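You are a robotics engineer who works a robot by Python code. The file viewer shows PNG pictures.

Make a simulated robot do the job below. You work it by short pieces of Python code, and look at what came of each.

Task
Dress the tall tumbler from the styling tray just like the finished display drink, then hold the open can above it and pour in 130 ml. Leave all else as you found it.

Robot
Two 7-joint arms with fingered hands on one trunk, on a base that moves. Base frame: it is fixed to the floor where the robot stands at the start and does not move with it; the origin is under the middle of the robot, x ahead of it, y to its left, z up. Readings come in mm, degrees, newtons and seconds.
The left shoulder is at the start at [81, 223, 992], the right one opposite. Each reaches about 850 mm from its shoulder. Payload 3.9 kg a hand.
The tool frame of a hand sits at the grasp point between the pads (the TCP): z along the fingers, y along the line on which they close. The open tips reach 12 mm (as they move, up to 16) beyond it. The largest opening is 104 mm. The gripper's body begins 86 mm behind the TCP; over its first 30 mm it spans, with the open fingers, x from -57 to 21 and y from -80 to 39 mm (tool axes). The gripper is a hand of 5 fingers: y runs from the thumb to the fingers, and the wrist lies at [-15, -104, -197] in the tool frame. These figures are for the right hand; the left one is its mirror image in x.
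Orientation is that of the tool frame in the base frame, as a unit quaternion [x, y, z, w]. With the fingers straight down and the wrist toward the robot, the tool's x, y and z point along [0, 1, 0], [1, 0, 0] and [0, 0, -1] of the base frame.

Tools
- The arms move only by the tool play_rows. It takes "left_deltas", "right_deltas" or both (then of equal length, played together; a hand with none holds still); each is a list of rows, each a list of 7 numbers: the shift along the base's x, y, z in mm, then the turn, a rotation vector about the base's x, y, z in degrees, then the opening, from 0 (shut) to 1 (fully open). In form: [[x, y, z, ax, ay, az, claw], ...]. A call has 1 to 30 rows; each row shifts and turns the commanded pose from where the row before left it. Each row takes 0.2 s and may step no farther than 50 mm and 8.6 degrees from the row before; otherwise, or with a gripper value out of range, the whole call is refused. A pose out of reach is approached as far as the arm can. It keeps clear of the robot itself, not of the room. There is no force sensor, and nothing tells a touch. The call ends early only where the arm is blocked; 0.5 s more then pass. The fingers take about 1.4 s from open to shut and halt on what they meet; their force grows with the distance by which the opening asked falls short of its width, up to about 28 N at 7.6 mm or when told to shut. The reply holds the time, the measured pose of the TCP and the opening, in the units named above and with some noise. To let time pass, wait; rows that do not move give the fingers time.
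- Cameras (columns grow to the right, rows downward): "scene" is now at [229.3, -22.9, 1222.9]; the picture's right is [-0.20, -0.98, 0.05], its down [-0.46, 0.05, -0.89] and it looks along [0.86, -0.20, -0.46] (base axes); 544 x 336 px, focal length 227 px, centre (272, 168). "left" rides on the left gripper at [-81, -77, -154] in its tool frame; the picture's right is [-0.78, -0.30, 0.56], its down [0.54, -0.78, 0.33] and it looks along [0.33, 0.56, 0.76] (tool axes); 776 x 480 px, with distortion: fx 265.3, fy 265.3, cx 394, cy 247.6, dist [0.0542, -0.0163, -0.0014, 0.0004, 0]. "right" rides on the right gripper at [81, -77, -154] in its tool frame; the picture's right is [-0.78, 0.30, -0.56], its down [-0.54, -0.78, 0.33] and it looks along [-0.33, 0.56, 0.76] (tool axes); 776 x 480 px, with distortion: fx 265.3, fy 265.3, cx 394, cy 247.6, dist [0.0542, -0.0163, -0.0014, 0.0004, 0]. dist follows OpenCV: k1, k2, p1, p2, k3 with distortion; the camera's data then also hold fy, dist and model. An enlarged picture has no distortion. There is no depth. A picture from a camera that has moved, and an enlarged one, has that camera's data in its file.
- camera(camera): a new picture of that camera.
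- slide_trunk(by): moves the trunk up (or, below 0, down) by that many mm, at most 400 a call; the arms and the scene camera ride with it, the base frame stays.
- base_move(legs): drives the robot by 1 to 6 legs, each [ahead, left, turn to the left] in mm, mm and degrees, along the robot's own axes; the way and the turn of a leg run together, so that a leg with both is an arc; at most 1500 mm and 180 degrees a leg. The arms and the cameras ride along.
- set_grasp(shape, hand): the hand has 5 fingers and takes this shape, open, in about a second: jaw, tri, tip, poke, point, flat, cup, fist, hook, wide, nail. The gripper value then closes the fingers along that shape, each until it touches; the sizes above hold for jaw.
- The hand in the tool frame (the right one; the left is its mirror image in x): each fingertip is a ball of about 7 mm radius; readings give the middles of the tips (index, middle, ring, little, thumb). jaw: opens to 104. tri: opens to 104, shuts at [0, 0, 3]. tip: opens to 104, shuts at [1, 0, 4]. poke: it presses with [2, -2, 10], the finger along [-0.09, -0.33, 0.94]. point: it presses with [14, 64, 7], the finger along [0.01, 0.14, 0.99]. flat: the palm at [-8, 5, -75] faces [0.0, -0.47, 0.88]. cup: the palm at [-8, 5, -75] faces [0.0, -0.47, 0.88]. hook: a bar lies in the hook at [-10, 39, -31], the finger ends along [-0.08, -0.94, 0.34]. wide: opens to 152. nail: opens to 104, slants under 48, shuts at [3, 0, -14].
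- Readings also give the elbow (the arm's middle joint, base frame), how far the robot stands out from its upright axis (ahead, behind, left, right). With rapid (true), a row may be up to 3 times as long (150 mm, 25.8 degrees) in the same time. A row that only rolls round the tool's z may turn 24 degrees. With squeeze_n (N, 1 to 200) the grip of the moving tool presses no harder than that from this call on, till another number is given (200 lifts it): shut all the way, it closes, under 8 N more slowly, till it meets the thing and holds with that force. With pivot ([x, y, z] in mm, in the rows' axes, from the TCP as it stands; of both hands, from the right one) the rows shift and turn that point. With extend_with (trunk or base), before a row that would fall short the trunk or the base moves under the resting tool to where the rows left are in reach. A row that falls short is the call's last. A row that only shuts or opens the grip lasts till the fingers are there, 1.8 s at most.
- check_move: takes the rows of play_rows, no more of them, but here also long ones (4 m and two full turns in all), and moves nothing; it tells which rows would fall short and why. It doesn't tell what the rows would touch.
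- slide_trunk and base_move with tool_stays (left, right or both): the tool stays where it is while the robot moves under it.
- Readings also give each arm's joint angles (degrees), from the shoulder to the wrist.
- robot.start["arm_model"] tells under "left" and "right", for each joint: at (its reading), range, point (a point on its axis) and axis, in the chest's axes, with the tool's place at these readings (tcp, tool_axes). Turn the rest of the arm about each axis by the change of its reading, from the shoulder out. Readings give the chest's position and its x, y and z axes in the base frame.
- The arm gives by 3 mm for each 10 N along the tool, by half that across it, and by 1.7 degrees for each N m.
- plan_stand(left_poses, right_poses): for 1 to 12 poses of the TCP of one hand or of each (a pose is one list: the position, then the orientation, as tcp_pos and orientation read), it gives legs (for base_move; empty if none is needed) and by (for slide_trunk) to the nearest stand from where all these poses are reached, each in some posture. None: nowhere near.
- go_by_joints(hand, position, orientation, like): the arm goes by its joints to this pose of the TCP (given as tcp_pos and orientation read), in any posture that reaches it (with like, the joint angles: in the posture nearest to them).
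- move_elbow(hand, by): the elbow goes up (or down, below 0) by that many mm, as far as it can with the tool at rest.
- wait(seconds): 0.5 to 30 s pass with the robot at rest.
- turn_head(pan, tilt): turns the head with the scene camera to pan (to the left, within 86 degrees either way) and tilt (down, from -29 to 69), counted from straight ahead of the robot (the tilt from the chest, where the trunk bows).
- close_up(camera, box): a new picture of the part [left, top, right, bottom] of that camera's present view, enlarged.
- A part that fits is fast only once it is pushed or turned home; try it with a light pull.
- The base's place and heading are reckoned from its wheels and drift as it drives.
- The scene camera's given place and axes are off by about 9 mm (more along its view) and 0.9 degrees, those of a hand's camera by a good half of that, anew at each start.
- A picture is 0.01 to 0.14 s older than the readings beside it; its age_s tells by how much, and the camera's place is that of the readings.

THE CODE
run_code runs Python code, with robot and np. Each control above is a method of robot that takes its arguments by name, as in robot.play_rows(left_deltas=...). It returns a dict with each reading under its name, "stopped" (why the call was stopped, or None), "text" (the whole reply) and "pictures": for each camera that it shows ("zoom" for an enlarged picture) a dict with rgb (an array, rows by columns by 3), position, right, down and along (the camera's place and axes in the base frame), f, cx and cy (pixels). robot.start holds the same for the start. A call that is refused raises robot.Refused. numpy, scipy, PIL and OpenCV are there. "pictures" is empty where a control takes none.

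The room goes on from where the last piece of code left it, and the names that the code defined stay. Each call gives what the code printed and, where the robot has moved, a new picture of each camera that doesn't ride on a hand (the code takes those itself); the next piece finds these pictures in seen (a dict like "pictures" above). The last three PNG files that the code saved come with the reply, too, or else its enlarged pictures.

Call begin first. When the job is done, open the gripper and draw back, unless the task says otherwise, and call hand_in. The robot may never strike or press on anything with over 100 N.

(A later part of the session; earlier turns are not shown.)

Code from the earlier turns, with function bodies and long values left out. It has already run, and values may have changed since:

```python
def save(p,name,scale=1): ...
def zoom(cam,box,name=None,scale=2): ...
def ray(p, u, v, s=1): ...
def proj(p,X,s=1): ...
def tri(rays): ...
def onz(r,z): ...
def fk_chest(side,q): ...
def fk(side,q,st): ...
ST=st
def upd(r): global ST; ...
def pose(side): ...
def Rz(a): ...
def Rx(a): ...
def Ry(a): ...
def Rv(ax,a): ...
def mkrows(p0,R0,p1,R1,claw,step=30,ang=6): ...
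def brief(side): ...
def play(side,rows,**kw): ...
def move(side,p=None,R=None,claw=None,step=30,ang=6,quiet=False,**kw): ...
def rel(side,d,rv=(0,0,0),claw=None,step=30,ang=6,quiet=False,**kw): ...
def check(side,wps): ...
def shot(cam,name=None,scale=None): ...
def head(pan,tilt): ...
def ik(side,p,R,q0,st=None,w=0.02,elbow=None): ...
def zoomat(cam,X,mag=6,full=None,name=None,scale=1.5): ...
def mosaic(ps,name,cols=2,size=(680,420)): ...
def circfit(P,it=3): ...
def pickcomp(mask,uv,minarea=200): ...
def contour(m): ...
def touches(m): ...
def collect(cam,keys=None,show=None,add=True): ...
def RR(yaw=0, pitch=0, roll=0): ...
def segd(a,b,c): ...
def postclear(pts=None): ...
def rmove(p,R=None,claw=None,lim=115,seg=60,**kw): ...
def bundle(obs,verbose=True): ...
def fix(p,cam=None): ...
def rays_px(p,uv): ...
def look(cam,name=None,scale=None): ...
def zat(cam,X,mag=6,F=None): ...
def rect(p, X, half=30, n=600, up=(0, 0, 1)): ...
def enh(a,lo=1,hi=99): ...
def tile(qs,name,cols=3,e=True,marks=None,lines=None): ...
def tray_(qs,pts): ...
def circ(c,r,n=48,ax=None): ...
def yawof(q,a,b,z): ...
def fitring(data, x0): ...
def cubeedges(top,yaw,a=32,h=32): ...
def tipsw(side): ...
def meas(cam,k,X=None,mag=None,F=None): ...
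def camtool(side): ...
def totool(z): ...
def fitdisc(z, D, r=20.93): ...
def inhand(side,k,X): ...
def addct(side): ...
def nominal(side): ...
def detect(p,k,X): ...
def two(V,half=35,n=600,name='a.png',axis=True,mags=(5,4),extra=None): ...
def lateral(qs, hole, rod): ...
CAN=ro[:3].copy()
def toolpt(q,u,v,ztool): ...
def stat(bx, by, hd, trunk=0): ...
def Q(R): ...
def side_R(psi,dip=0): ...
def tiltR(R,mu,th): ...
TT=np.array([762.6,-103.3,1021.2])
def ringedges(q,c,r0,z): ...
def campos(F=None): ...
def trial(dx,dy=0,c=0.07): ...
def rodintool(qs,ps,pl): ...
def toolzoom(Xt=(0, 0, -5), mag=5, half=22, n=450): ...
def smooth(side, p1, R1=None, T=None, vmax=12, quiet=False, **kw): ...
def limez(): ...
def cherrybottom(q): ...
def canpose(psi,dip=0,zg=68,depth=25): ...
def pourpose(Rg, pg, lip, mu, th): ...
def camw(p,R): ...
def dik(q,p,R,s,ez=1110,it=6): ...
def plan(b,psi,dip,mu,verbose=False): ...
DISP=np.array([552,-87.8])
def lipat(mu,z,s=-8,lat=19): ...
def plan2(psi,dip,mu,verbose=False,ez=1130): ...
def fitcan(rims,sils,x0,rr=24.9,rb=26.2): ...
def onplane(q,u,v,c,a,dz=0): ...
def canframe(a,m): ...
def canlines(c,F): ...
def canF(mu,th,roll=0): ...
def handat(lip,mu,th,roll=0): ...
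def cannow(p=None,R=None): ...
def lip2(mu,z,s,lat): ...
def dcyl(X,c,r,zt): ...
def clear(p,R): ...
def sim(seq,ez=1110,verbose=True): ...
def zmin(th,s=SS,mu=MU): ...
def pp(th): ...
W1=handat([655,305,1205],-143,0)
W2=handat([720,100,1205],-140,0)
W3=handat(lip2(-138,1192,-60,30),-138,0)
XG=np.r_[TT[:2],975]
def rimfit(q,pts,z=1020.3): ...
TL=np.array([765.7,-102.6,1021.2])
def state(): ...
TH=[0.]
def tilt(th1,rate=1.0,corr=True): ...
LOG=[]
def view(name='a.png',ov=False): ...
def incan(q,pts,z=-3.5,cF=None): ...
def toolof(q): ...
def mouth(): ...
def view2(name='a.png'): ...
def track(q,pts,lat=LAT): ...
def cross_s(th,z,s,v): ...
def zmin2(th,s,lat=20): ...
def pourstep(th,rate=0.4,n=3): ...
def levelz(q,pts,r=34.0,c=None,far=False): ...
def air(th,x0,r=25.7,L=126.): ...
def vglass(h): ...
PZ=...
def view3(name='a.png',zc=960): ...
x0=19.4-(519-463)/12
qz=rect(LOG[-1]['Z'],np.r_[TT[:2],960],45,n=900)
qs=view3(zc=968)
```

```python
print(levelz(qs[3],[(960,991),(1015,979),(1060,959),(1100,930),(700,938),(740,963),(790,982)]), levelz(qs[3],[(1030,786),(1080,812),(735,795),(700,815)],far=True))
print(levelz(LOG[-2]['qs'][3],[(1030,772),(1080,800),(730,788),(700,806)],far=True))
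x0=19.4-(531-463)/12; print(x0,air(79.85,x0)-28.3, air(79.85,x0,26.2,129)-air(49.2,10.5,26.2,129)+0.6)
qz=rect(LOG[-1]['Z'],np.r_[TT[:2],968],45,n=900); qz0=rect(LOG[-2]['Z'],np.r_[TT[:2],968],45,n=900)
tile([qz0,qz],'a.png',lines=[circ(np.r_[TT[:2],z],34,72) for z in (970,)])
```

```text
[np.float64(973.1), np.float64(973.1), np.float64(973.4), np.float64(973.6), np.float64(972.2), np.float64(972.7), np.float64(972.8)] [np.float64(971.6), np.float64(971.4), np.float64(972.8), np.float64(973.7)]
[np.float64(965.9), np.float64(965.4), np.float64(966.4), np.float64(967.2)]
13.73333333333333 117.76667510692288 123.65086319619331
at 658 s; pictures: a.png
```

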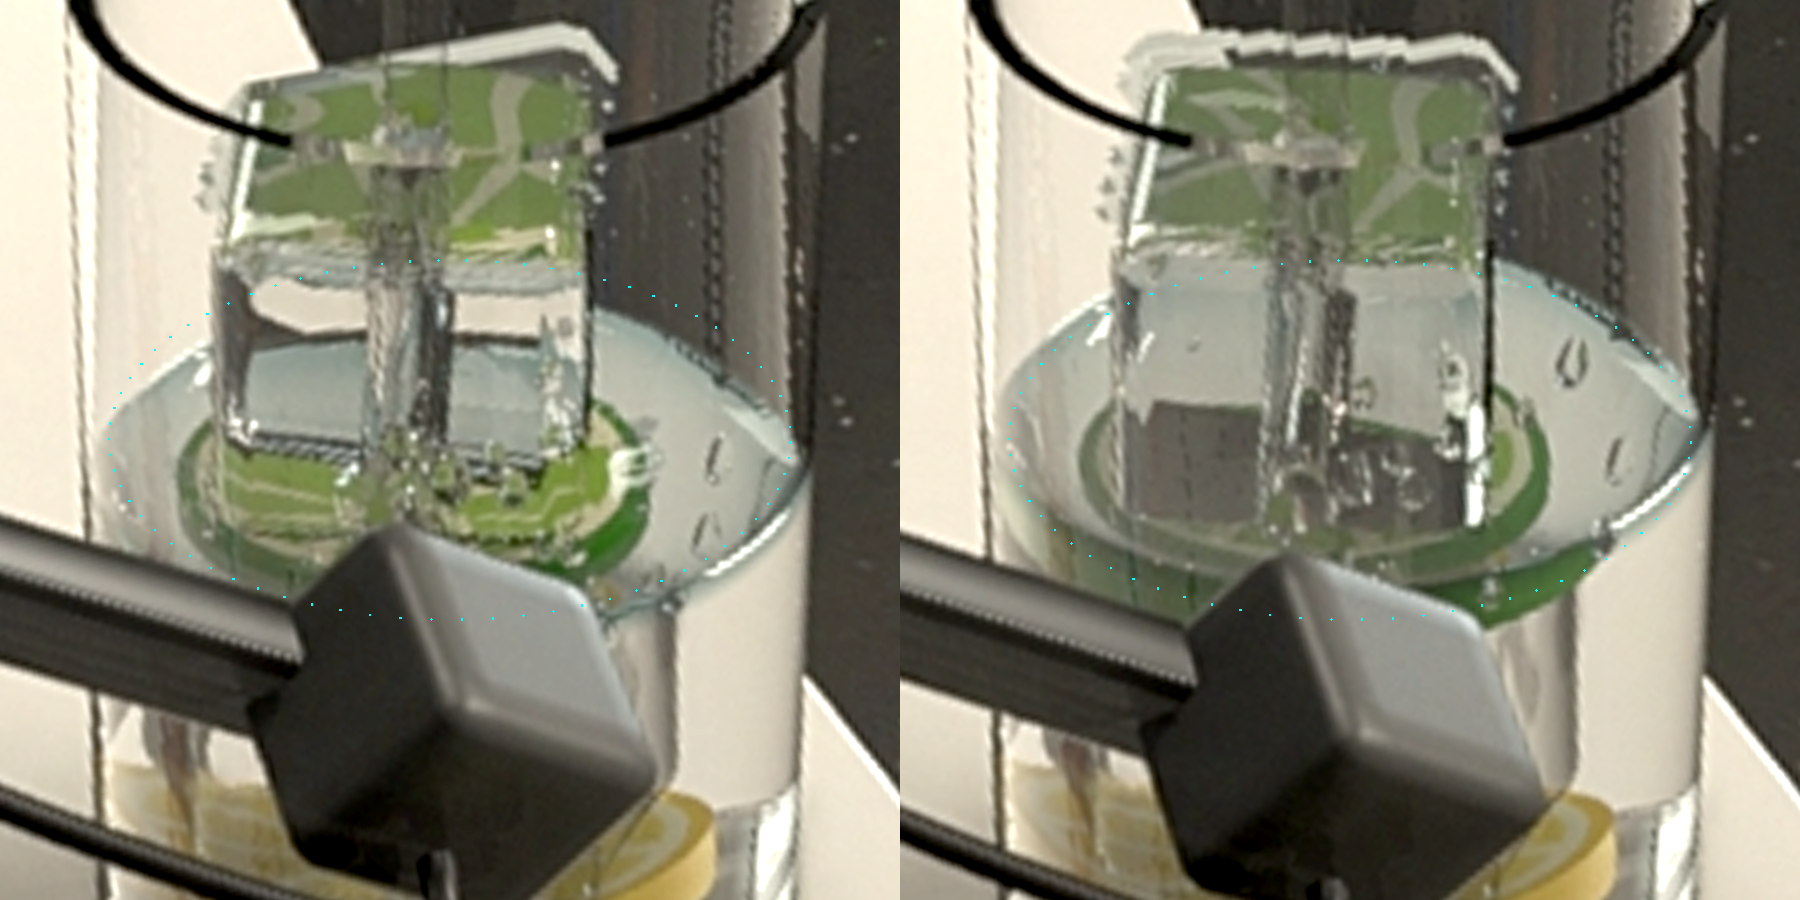

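```python
tilt(80.5,0.1,corr=False); upd(robot.wait(seconds=3)); state(); qs=view3(zc=968)
qz2=rect(LOG[-1]['Z'],np.r_[TT[:2],968],45,n=900)
tile([qz,qz2],'b.png',lines=[circ(np.r_[TT[:2],z],34,72) for z in (973,)])
```

```text
t 662.3 tilt 80.6 az -143 s -20.9 lat 20.7 z 1048.8 w 27.3 J [ 78.   7. -85.  42. -57. -39. 121.] el [ 428.  245. 1069.] {'tumb': (23, 27, 7), 'cher': (8, 44, 7), 'disp': (171, 43, 11), 'blue': (179, 129, 10), 'rocks': (32, 35, 5)}
cam tilt 80.5
at 662 s; pictures: scene, a.png, b.png
```

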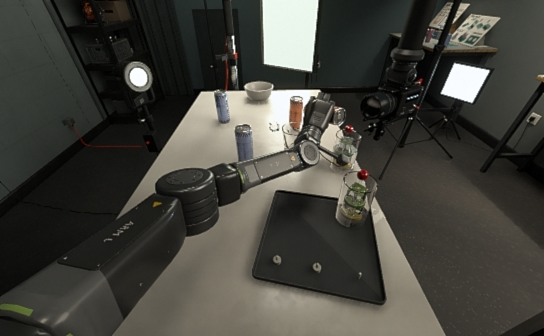

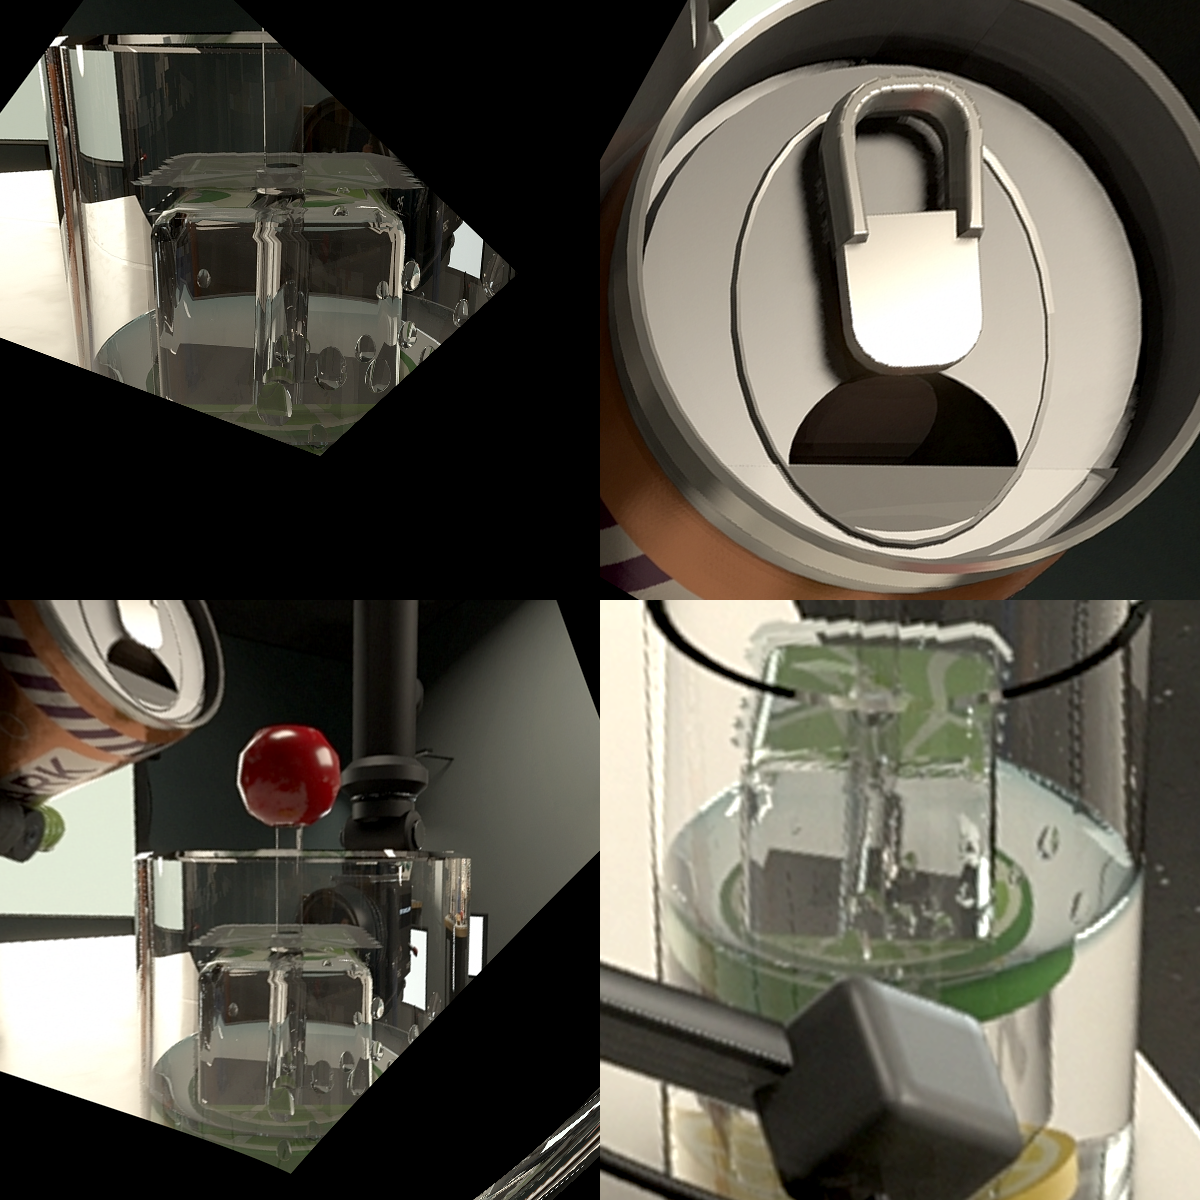

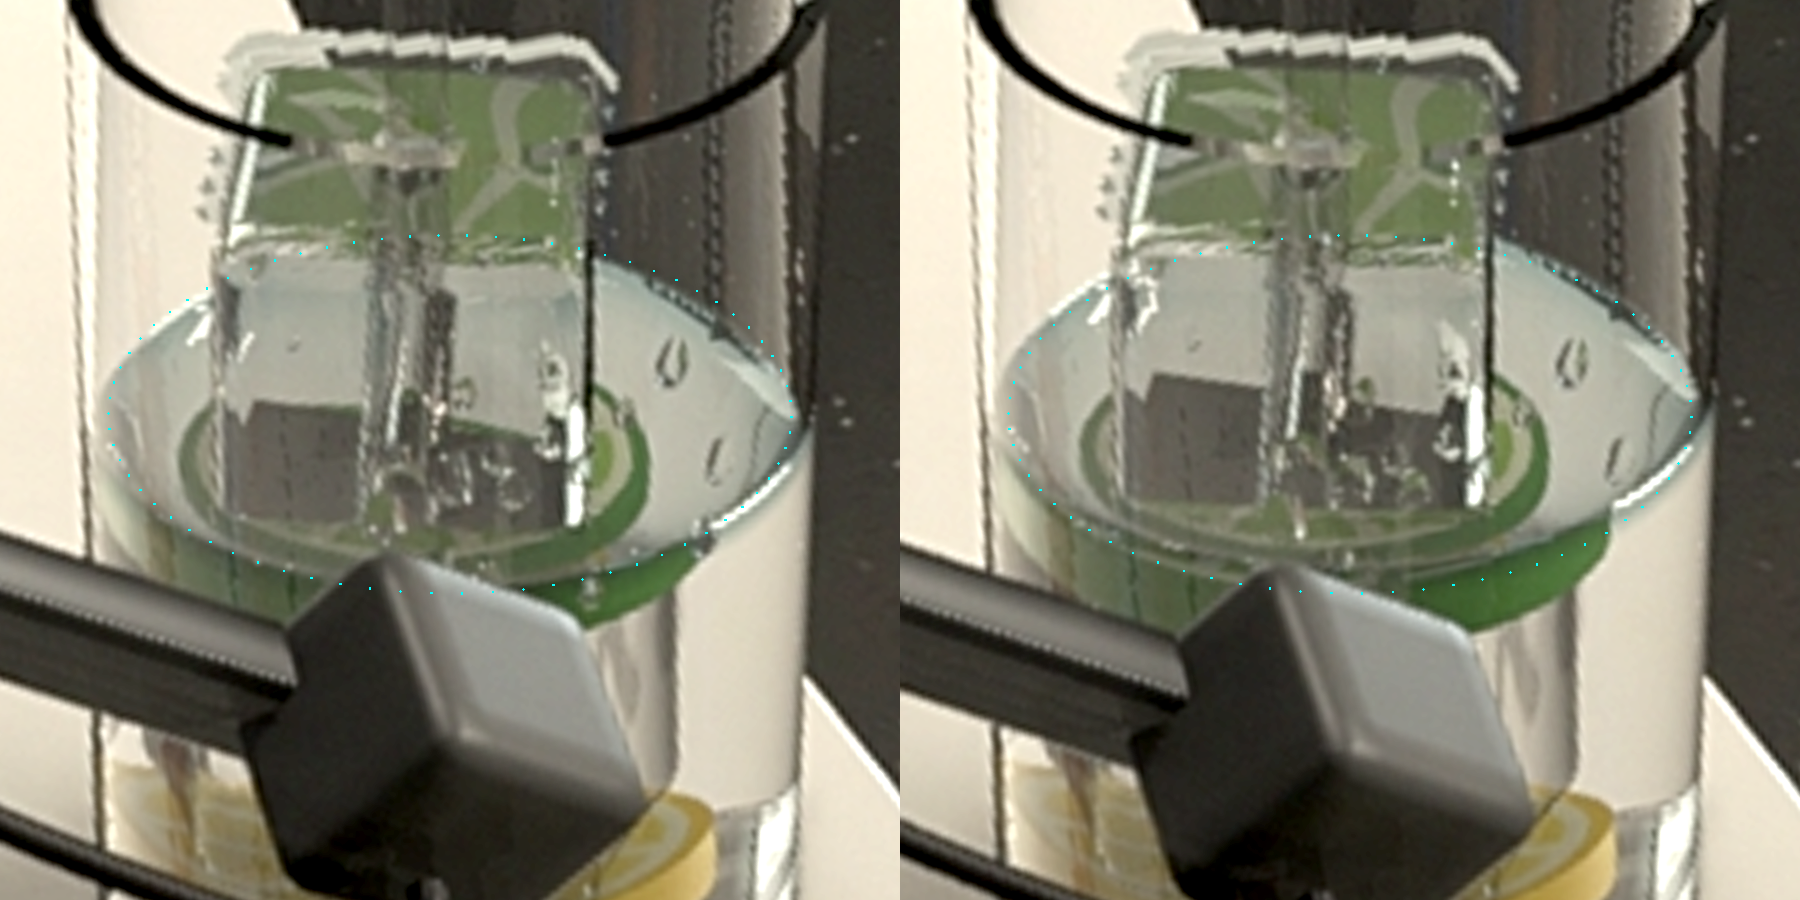

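```python
PZ[PZ[:,0]<=75,1]+=np.where(PZ[PZ[:,0]<=75,0]>=75,4,12)
tilt(77,0.5,corr=False); tilt(45,1.5); state()
print([ (t,clear(*pp(t))) for t in (35,25,15,5,0)])
tilt(5,1.5); state()
smooth('left',*W3,vmax=8)
L=look('left','a.png'); S=look('scene'); Z=zat('scene',XG,6,S); Z2=zat('scene',np.r_[TT[:2],910],2.5,S)
tile([rect(Z,XG,80,n=900),rect(Z2,np.r_[TT[:2],910],170,n=900)],'b.png')
```

```text
t 669.1 tilt 45.3 az -143 s -27.7 lat 20.5 z 1107.5 w 27.5 J [ 82.   9. -75.  50.  -9. -36. 100.] el [ 434.  260. 1094.] {'tumb': (55, 33, 5), 'cher': (48, 39, 6), 'disp': (189, 70, 10), 'blue': (181, 144, 10), 'rocks': (22, 64, 4)}
[(35, {'tumb': (51, 35, 5), 'cher': (52, 35, 5), 'disp': (194, 81, 10), 'blue': (185, 155, 9), 'rocks': (30, 69, 3)}), (25, {'tumb': (44, 42, 4), 'cher': (51, 32, 5), 'disp': (201, 99, 10), 'blue': (190, 164, 9), 'rocks': (43, 73, 3)}), (15, {'tumb': (34, 58, 4), 'cher': (45, 39, 4), 'disp': (204, 124, 10), 'blue': (198, 178, 9), 'rocks': (61, 85, 3)}), (5, {'tumb': (41, 77, 4), 'cher': (36, 52, 4), 'disp': (199, 153, 10), 'blue': (205, 187, 9), 'rocks': (75, 95, 3)}), (0, {'tumb': (47, 85, 4), 'cher': (35, 60, 4), 'disp': (196, 168, 10), 'blue': (207, 188, 9), 'rocks': (79, 99, 3)})]
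t 674.9 tilt 5.2 az -148 s -36.4 lat 20.6 z 1193.0 w 27.7 J [ 90.   7. -64.  45.  40. -46.  83.] el [ 437.  244. 1146.] {'tumb': (42, 78, 4), 'cher': (35, 53, 4), 'disp': (199, 152, 10), 'blue': (206, 187, 9), 'rocks': (76, 97, 3)}
left t 676.6 tcp [ 818.2  -44.  1109.6] q [0.532, 0.739, -0.194, 0.364] w 27.7 elbow [440.7, 265.0, 1144.1] J [89.6, 9.9, -64.5, 48.4, 40.6, -50.1, 90.1] stop None
at 677 s; pictures: scene, a.png, b.png
```

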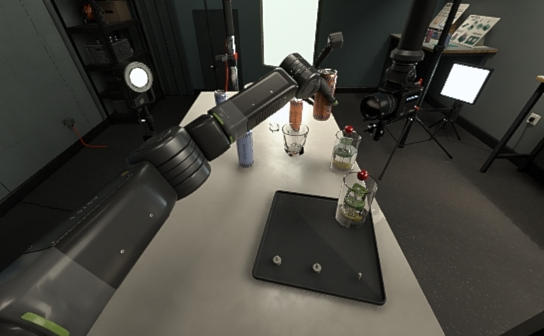

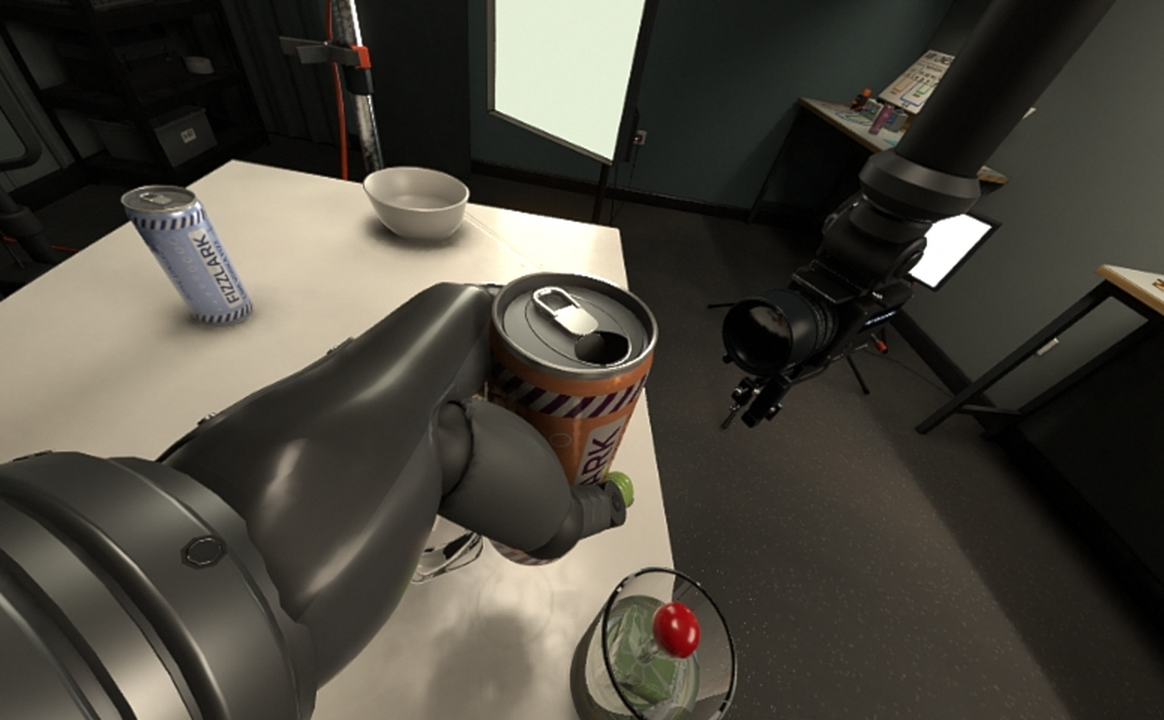

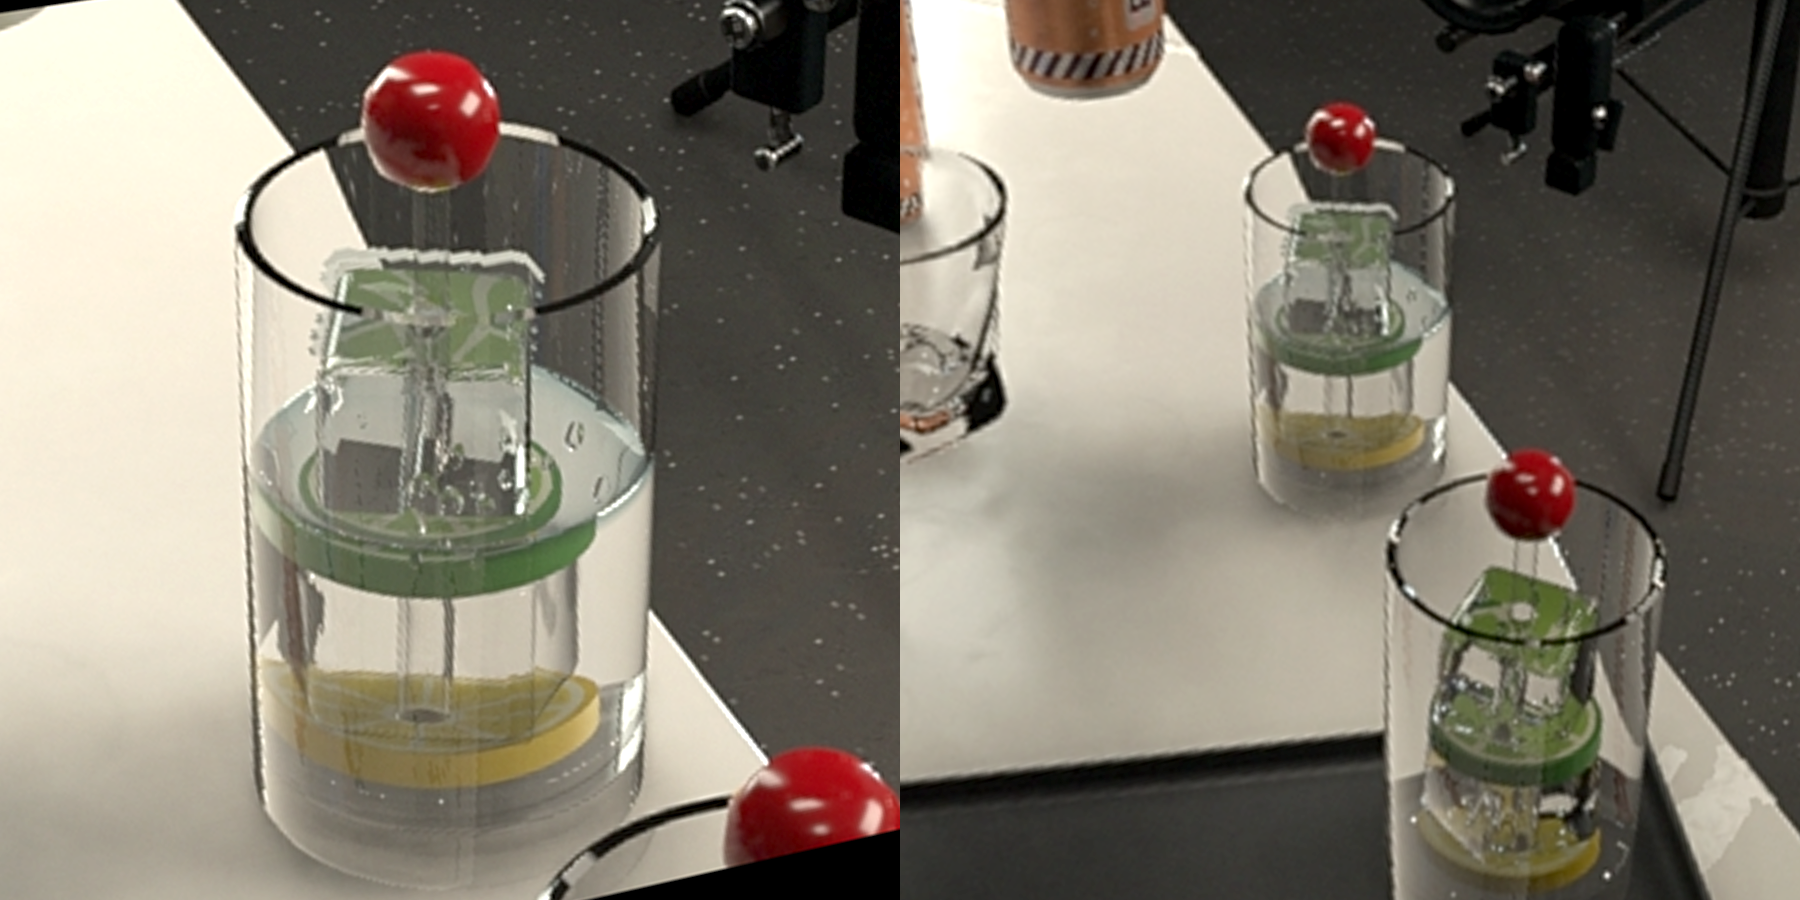

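```python
smooth('left',*W2,vmax=14); smooth('left',*W1,vmax=14)
def upright(z,mu=-143.3,xy=(691,319)): return handat(np.r_[xy,z]+24.9*canF(mu,0)[:,0],mu,0)
pP,RP=upright(1034.5); print(pP,RP)
box=np.array([[x,y,z] for x in (-24,58) for y in (-68,74) for z in (-129,-15)]); print('lowest box z',(pP+box@RP.T)[:,2].min(), 'tips',(pP+np.array(ST['left_fingertips'])@RP.T)[:,2])
sim([upright(1065),upright(1034.5)])
smooth('left',*upright(1065),vmax=12)
L=look('left','a.png'); S=look('scene'); c,F=cannow(); print(c,F)
q1=rect(zat('left',c,4,L),c,40,n=800); q2=rect(zat('scene',c-75*F[:,2],3,S),c-75*F[:,2],105,n=800)
tile([q1,q2],'b.png',lines=canlines(c,F)+[circ(np.r_[CAN[:2],903],24)])
```

```text
left t 681.0 tcp [ 750.3   95.7 1125.7] q [0.543, 0.731, -0.201, 0.361] w 27.4 elbow [412.4, 426.9, 1117.8] J [83.1, 38.3, -59.4, 85.5, 46.9, -59.7, 91.5] stop None
left t 687.1 tcp [ 682.   298.2 1124.1] q [0.565, 0.713, -0.209, 0.359] w 26.7 elbow [288.5, 570.7, 1126.5] J [75.0, 72.5, -52.7, 99.5, 75.4, -48.7, 70.3] stop None
[700.04 296.68 955.05] [[-0.11  0.96  0.27]
 [ 0.66  0.27 -0.7 ]
 [-0.75  0.1  -0.66]]
lowest box z 914.6665452069914 tips [958.88 946.74 937.04 933.7  950.09]
[ 61.  71. -59.  95.  67. -29.  72.] 0.0 el [ 283.  569. 1092.] wr [ 545.  417. 1093.] cam [ 595.  333. 1137.] {'tumb': (365, 354, 0), 'cher': (386, 375, 0), 'disp': (365, 349, 4), 'blue': (79, 62, 0), 'rocks': (238, 222, 0)}
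[ 59.  70. -62.  94.  65. -25.  73.] 0.0 el [ 283.  567. 1085.] wr [ 545.  417. 1063.] cam [ 595.  333. 1106.] {'tumb': (365, 354, 0), 'cher': (386, 375, 0), 'disp': (365, 349, 4), 'blue': (79, 62, 0), 'rocks': (238, 222, 0)}
left t 691.3 tcp [701.3 296.1 985.8] q [0.564, 0.714, -0.212, 0.357] w 26.7 elbow [283.4, 569.0, 1094.5] J [59.7, 70.7, -58.4, 95.5, 66.3, -29.1, 72.6] stop None
[ 692.23  318.54 1065.21] [[-0.8  0.6  0. ]
 [-0.6 -0.8  0. ]
 [ 0.   0.   1. ]]
at 691 s; pictures: scene, a.png, b.png
```

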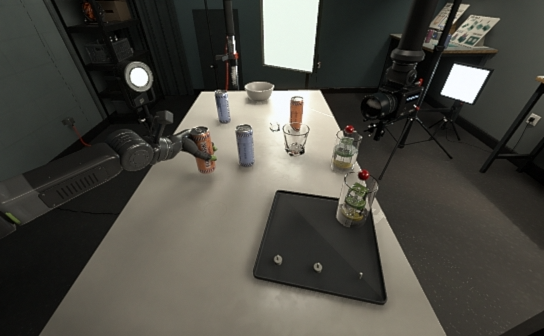

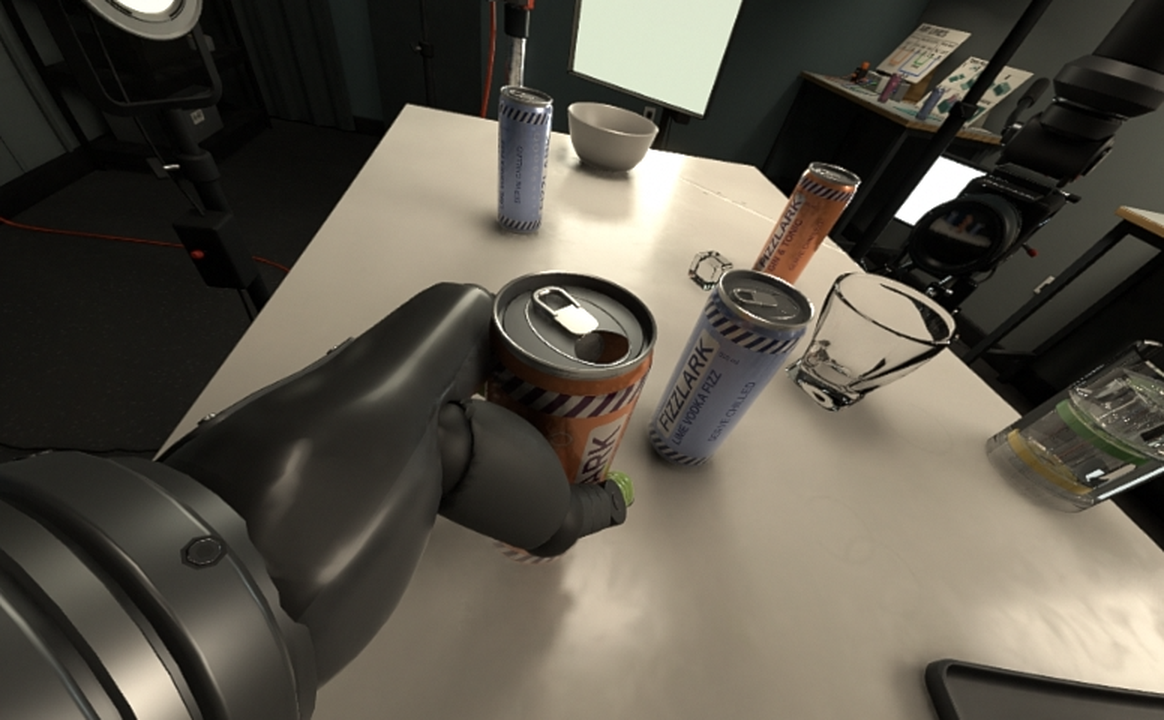

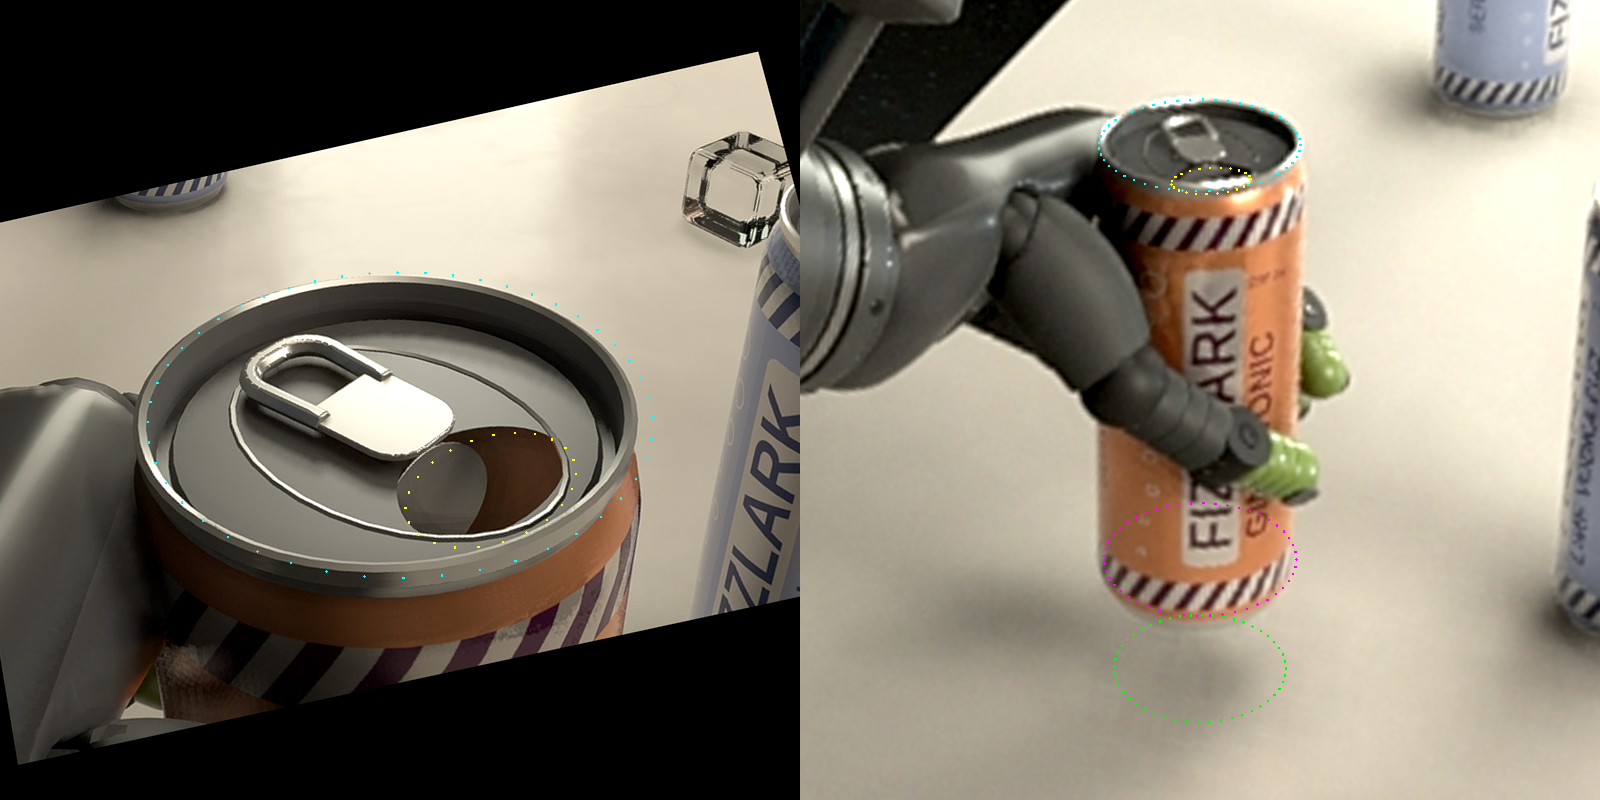

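```python
smooth('left',*upright(1038.5),vmax=5)
out=[]
for k in range(3):
    play('left',[[0,0,-1.0,0,0,0,0.0]]*2)
    c,F=cannow(); S=look('scene'); Xb=np.r_[CAN[:2],925]
    out.append(rect(zat('scene',Xb,6,S),Xb,45)); print(c,ST['left_grip_width'])
tile(out,'a.png',lines=[circ(np.r_[CAN[:2],903],22)])
```

```text
left t 693.2 tcp [700.  297.8 959.9] q [0.567, 0.711, -0.213, 0.357] w 26.7 elbow [281.4, 566.6, 1086.7] J [56.7, 70.2, -59.1, 94.4, 65.6, -25.3, 71.9] stop None
[ 690.01  319.75 1037.54] 26.7
[ 690.71  319.95 1034.94] 26.7
[ 690.06  319.78 1034.59] 26.8
at 695 s; pictures: scene, a.png
```

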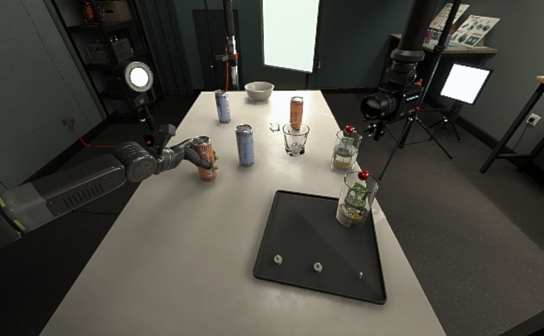

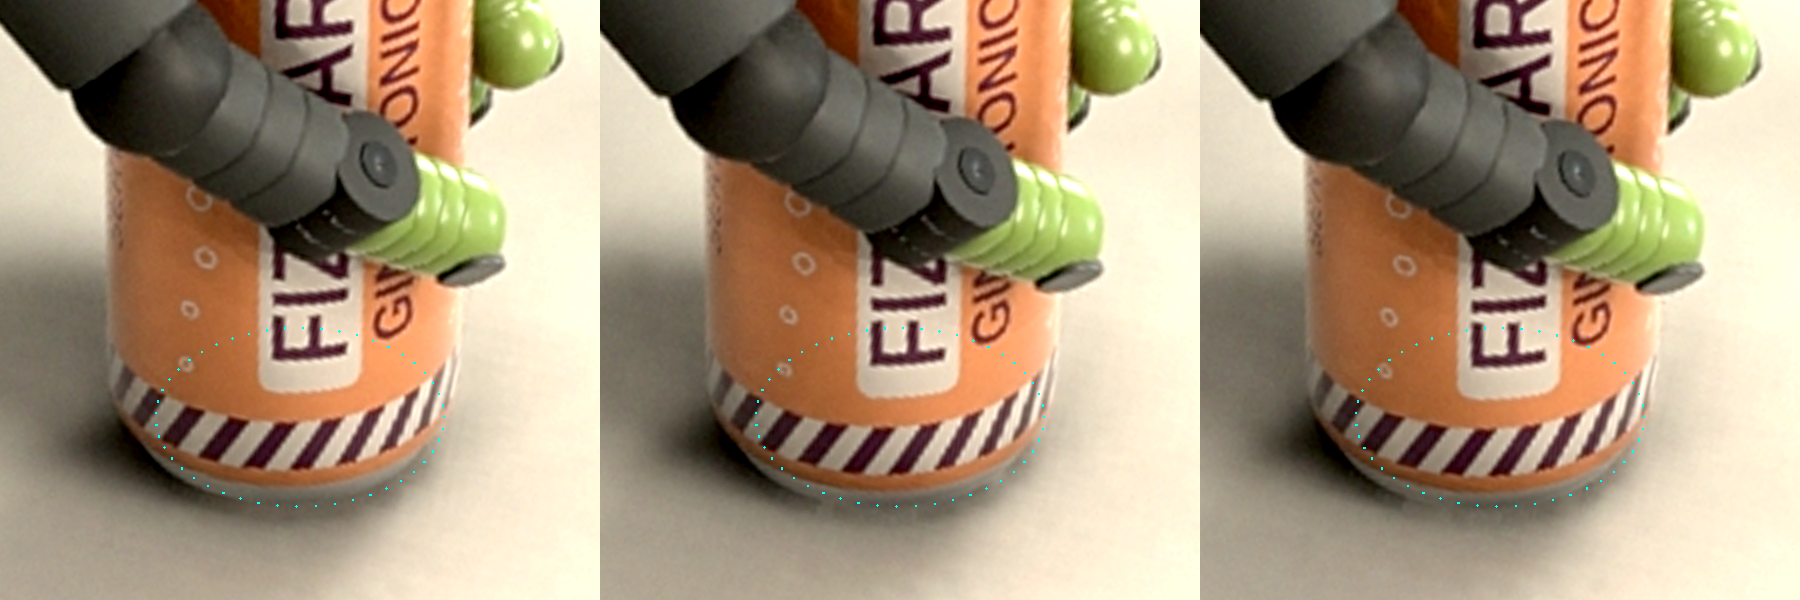

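```python
play('left',[[0,0,0.7,0,0,0,0.0]]*2)
play('left',[[0,0,0,0,0,0,float(k)] for k in np.linspace(0.22,0.6,10)]); brief('left')
S=look('scene'); Xb=np.r_[CAN[:2],970]; qa=rect(zat('scene',Xb,3,S),Xb,105)
play('left',[[0,0,0,0,0,0,float(k)] for k in np.linspace(0.65,1.0,6)]); brief('left')
S=look('scene'); qb=rect(zat('scene',Xb,3,S),Xb,105); L=look('left','a.png')
tile([qa,qb],'b.png',lines=[circ(CAN,24.9),circ(np.r_[CAN[:2],903],22)]); print(ST['left_fingertips'])
```

```text
left t 699.3 tcp [699.6 296.8 955. ] q [0.567, 0.711, -0.214, 0.357] w 60.7 elbow [281.2, 565.9, 1085.3] J [56.1, 70.0, -59.1, 94.2, 64.9, -24.8, 72.2] stop None
left t 706.5 tcp [699.6 296.8 955. ] q [0.567, 0.711, -0.214, 0.357] w 96.4 elbow [281.2, 565.9, 1085.3] J [56.1, 70.0, -59.1, 94.2, 64.9, -24.8, 72.2] stop None
[[-7.5, 57.8, 2.7], [11.3, 59.4, 4.0], [26.7, 59.7, -0.8], [42.9, 56.2, -19.4], [-0.3, -58.8, 2.2]]
at 707 s; pictures: scene, a.png, b.png
```

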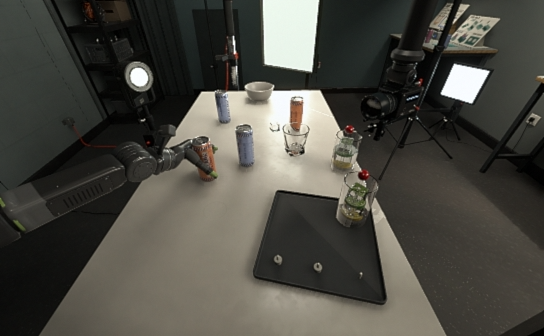

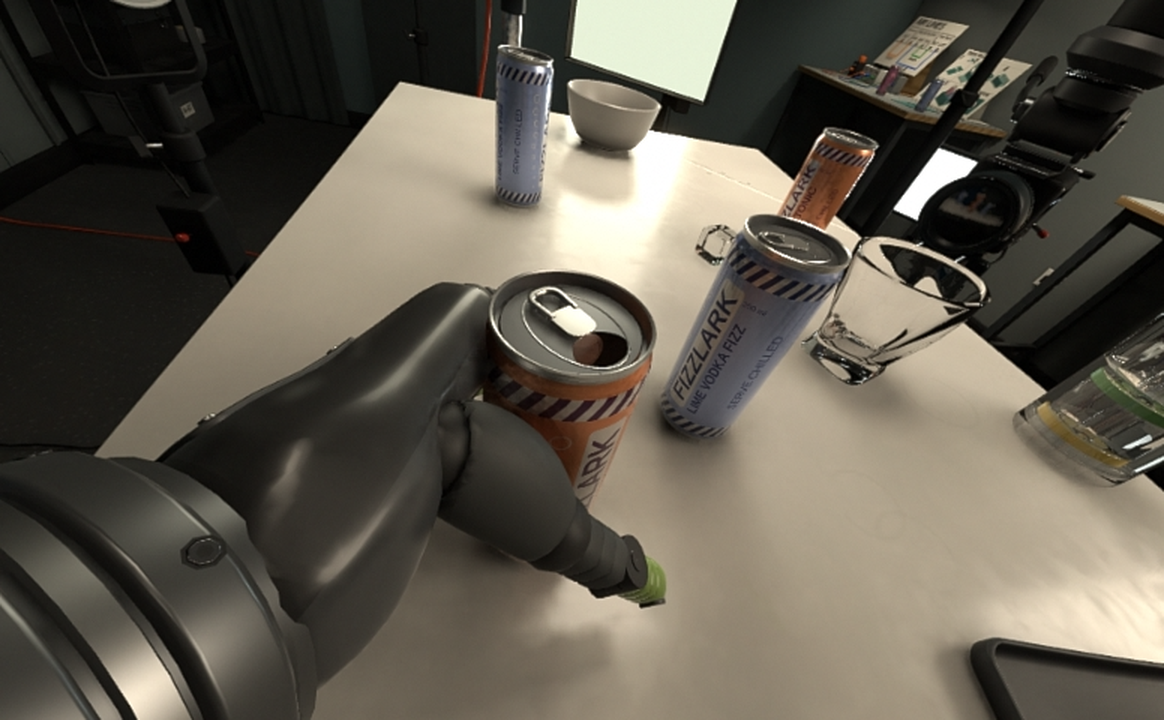

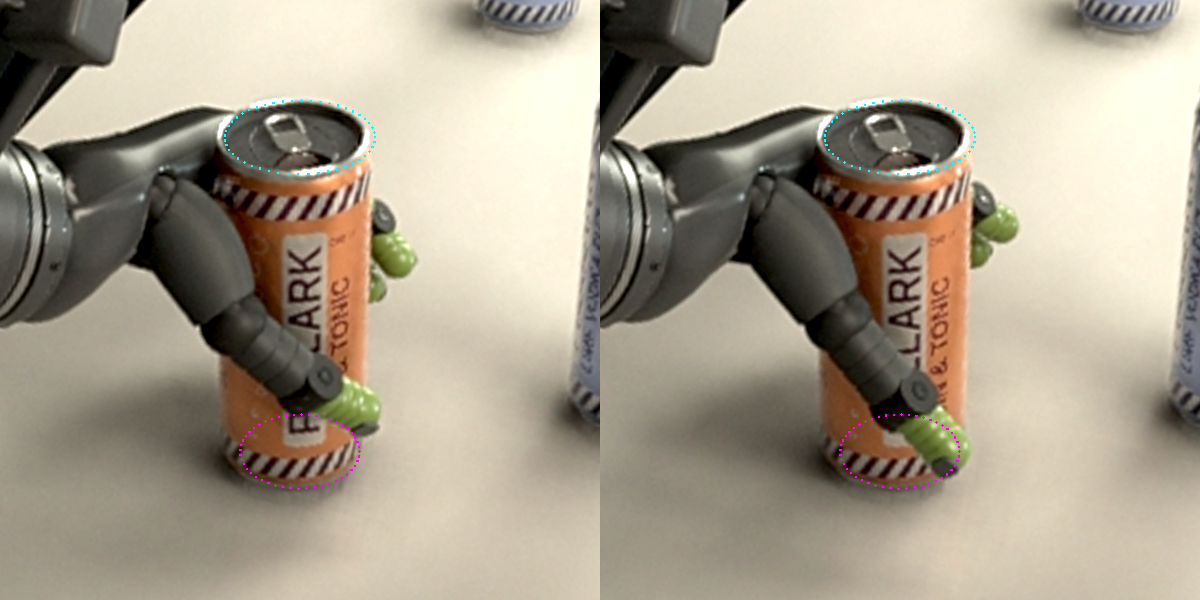

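```python
p,R=pose('left'); b=np.array([-0.275,0.961,0])
smooth('left',p+b*25+[0,0,2],R,vmax=5)
L=look('left','b.png',1)
smooth('left',p+b*75+[0,0,15],R,vmax=10)
L=look('left','a.png')
```

```text
left t 711.3 tcp [692.  321.  955.9] q [0.567, 0.711, -0.214, 0.357] w 96.4 elbow [266.9, 577.7, 1095.3] J [55.6, 73.5, -59.6, 94.1, 72.2, -22.6, 65.9] stop None
left t 714.1 tcp [680.6 370.  971.5] q [0.568, 0.71, -0.214, 0.357] w 96.4 elbow [242.9, 593.3, 1113.0] J [54.1, 79.8, -58.2, 92.9, 91.6, -21.4, 48.1] stop None
at 714 s; pictures: scene, b.png, a.png
```

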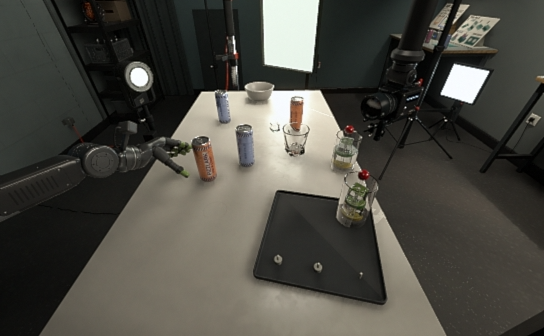

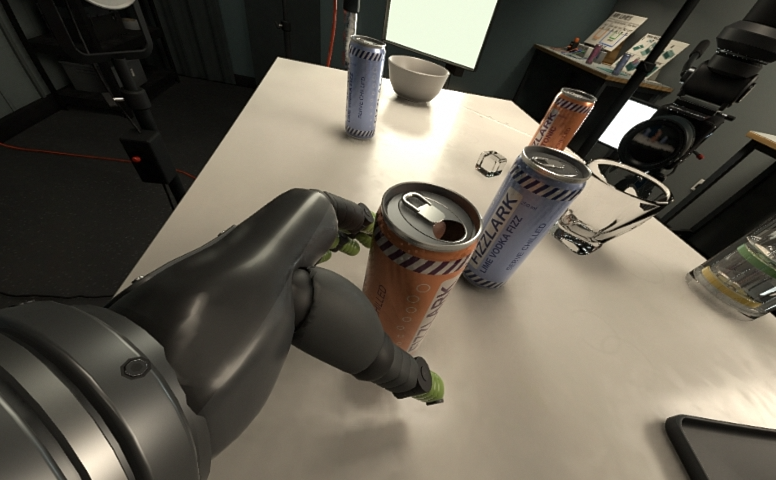

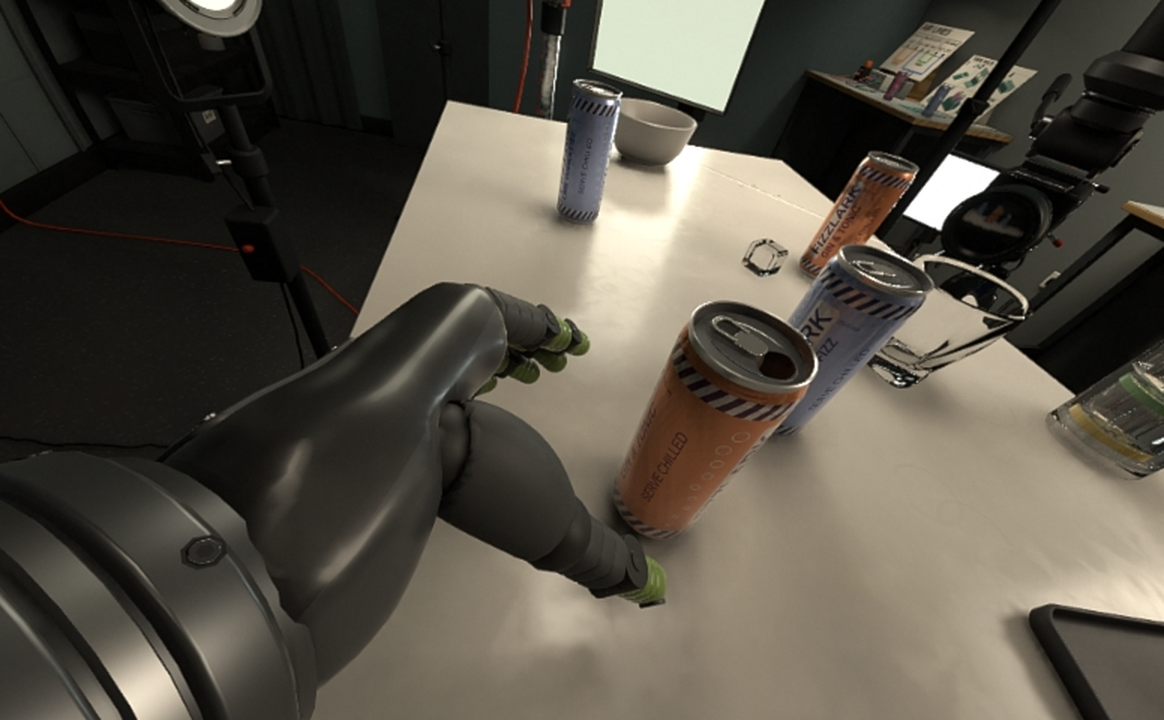

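```python
p,R=pose('left')
smooth('left',p+[0,0,150],R,vmax=20)
smooth('left',p+[-110,-10,170],R,vmax=20)
S=look('scene','a.png',2)
XD=np.r_[DISP,980]; Xb=np.r_[CAN[:2],970]
qs=[rect(zat('scene',XG,6,S),XG,85),rect(zat('scene',XD,4,S),XD,85),rect(zat('scene',Xb,4,S),Xb,90)]
tile(qs,'b.png',lines=[circ(CAN,24.9),circ(TT,35.3)])
Xt=np.r_[TT[:2],903]; L=look('left')
tile([rect(zat('scene',Xt,3,S),Xt,110,n=800),rect(zat('left',XG,5,L) or L,XG,110,n=800)],'c.png')
```

```text
left t 719.1 tcp [ 680.5  368.7 1121. ] q [0.567, 0.711, -0.213, 0.357] w 96.4 elbow [255.8, 590.6, 1137.1] J [68.7, 78.6, -48.8, 93.0, 90.0, -45.2, 53.4] stop None
left t 722.1 tcp [ 570.8  359.9 1140.7] q [0.567, 0.712, -0.213, 0.357] w 96.4 elbow [155.6, 618.4, 1184.4] J [65.7, 98.9, -48.6, 115.8, 94.1, -38.9, 64.2] stop None
at 726 s; pictures: scene, a.png, b.png, c.png
```

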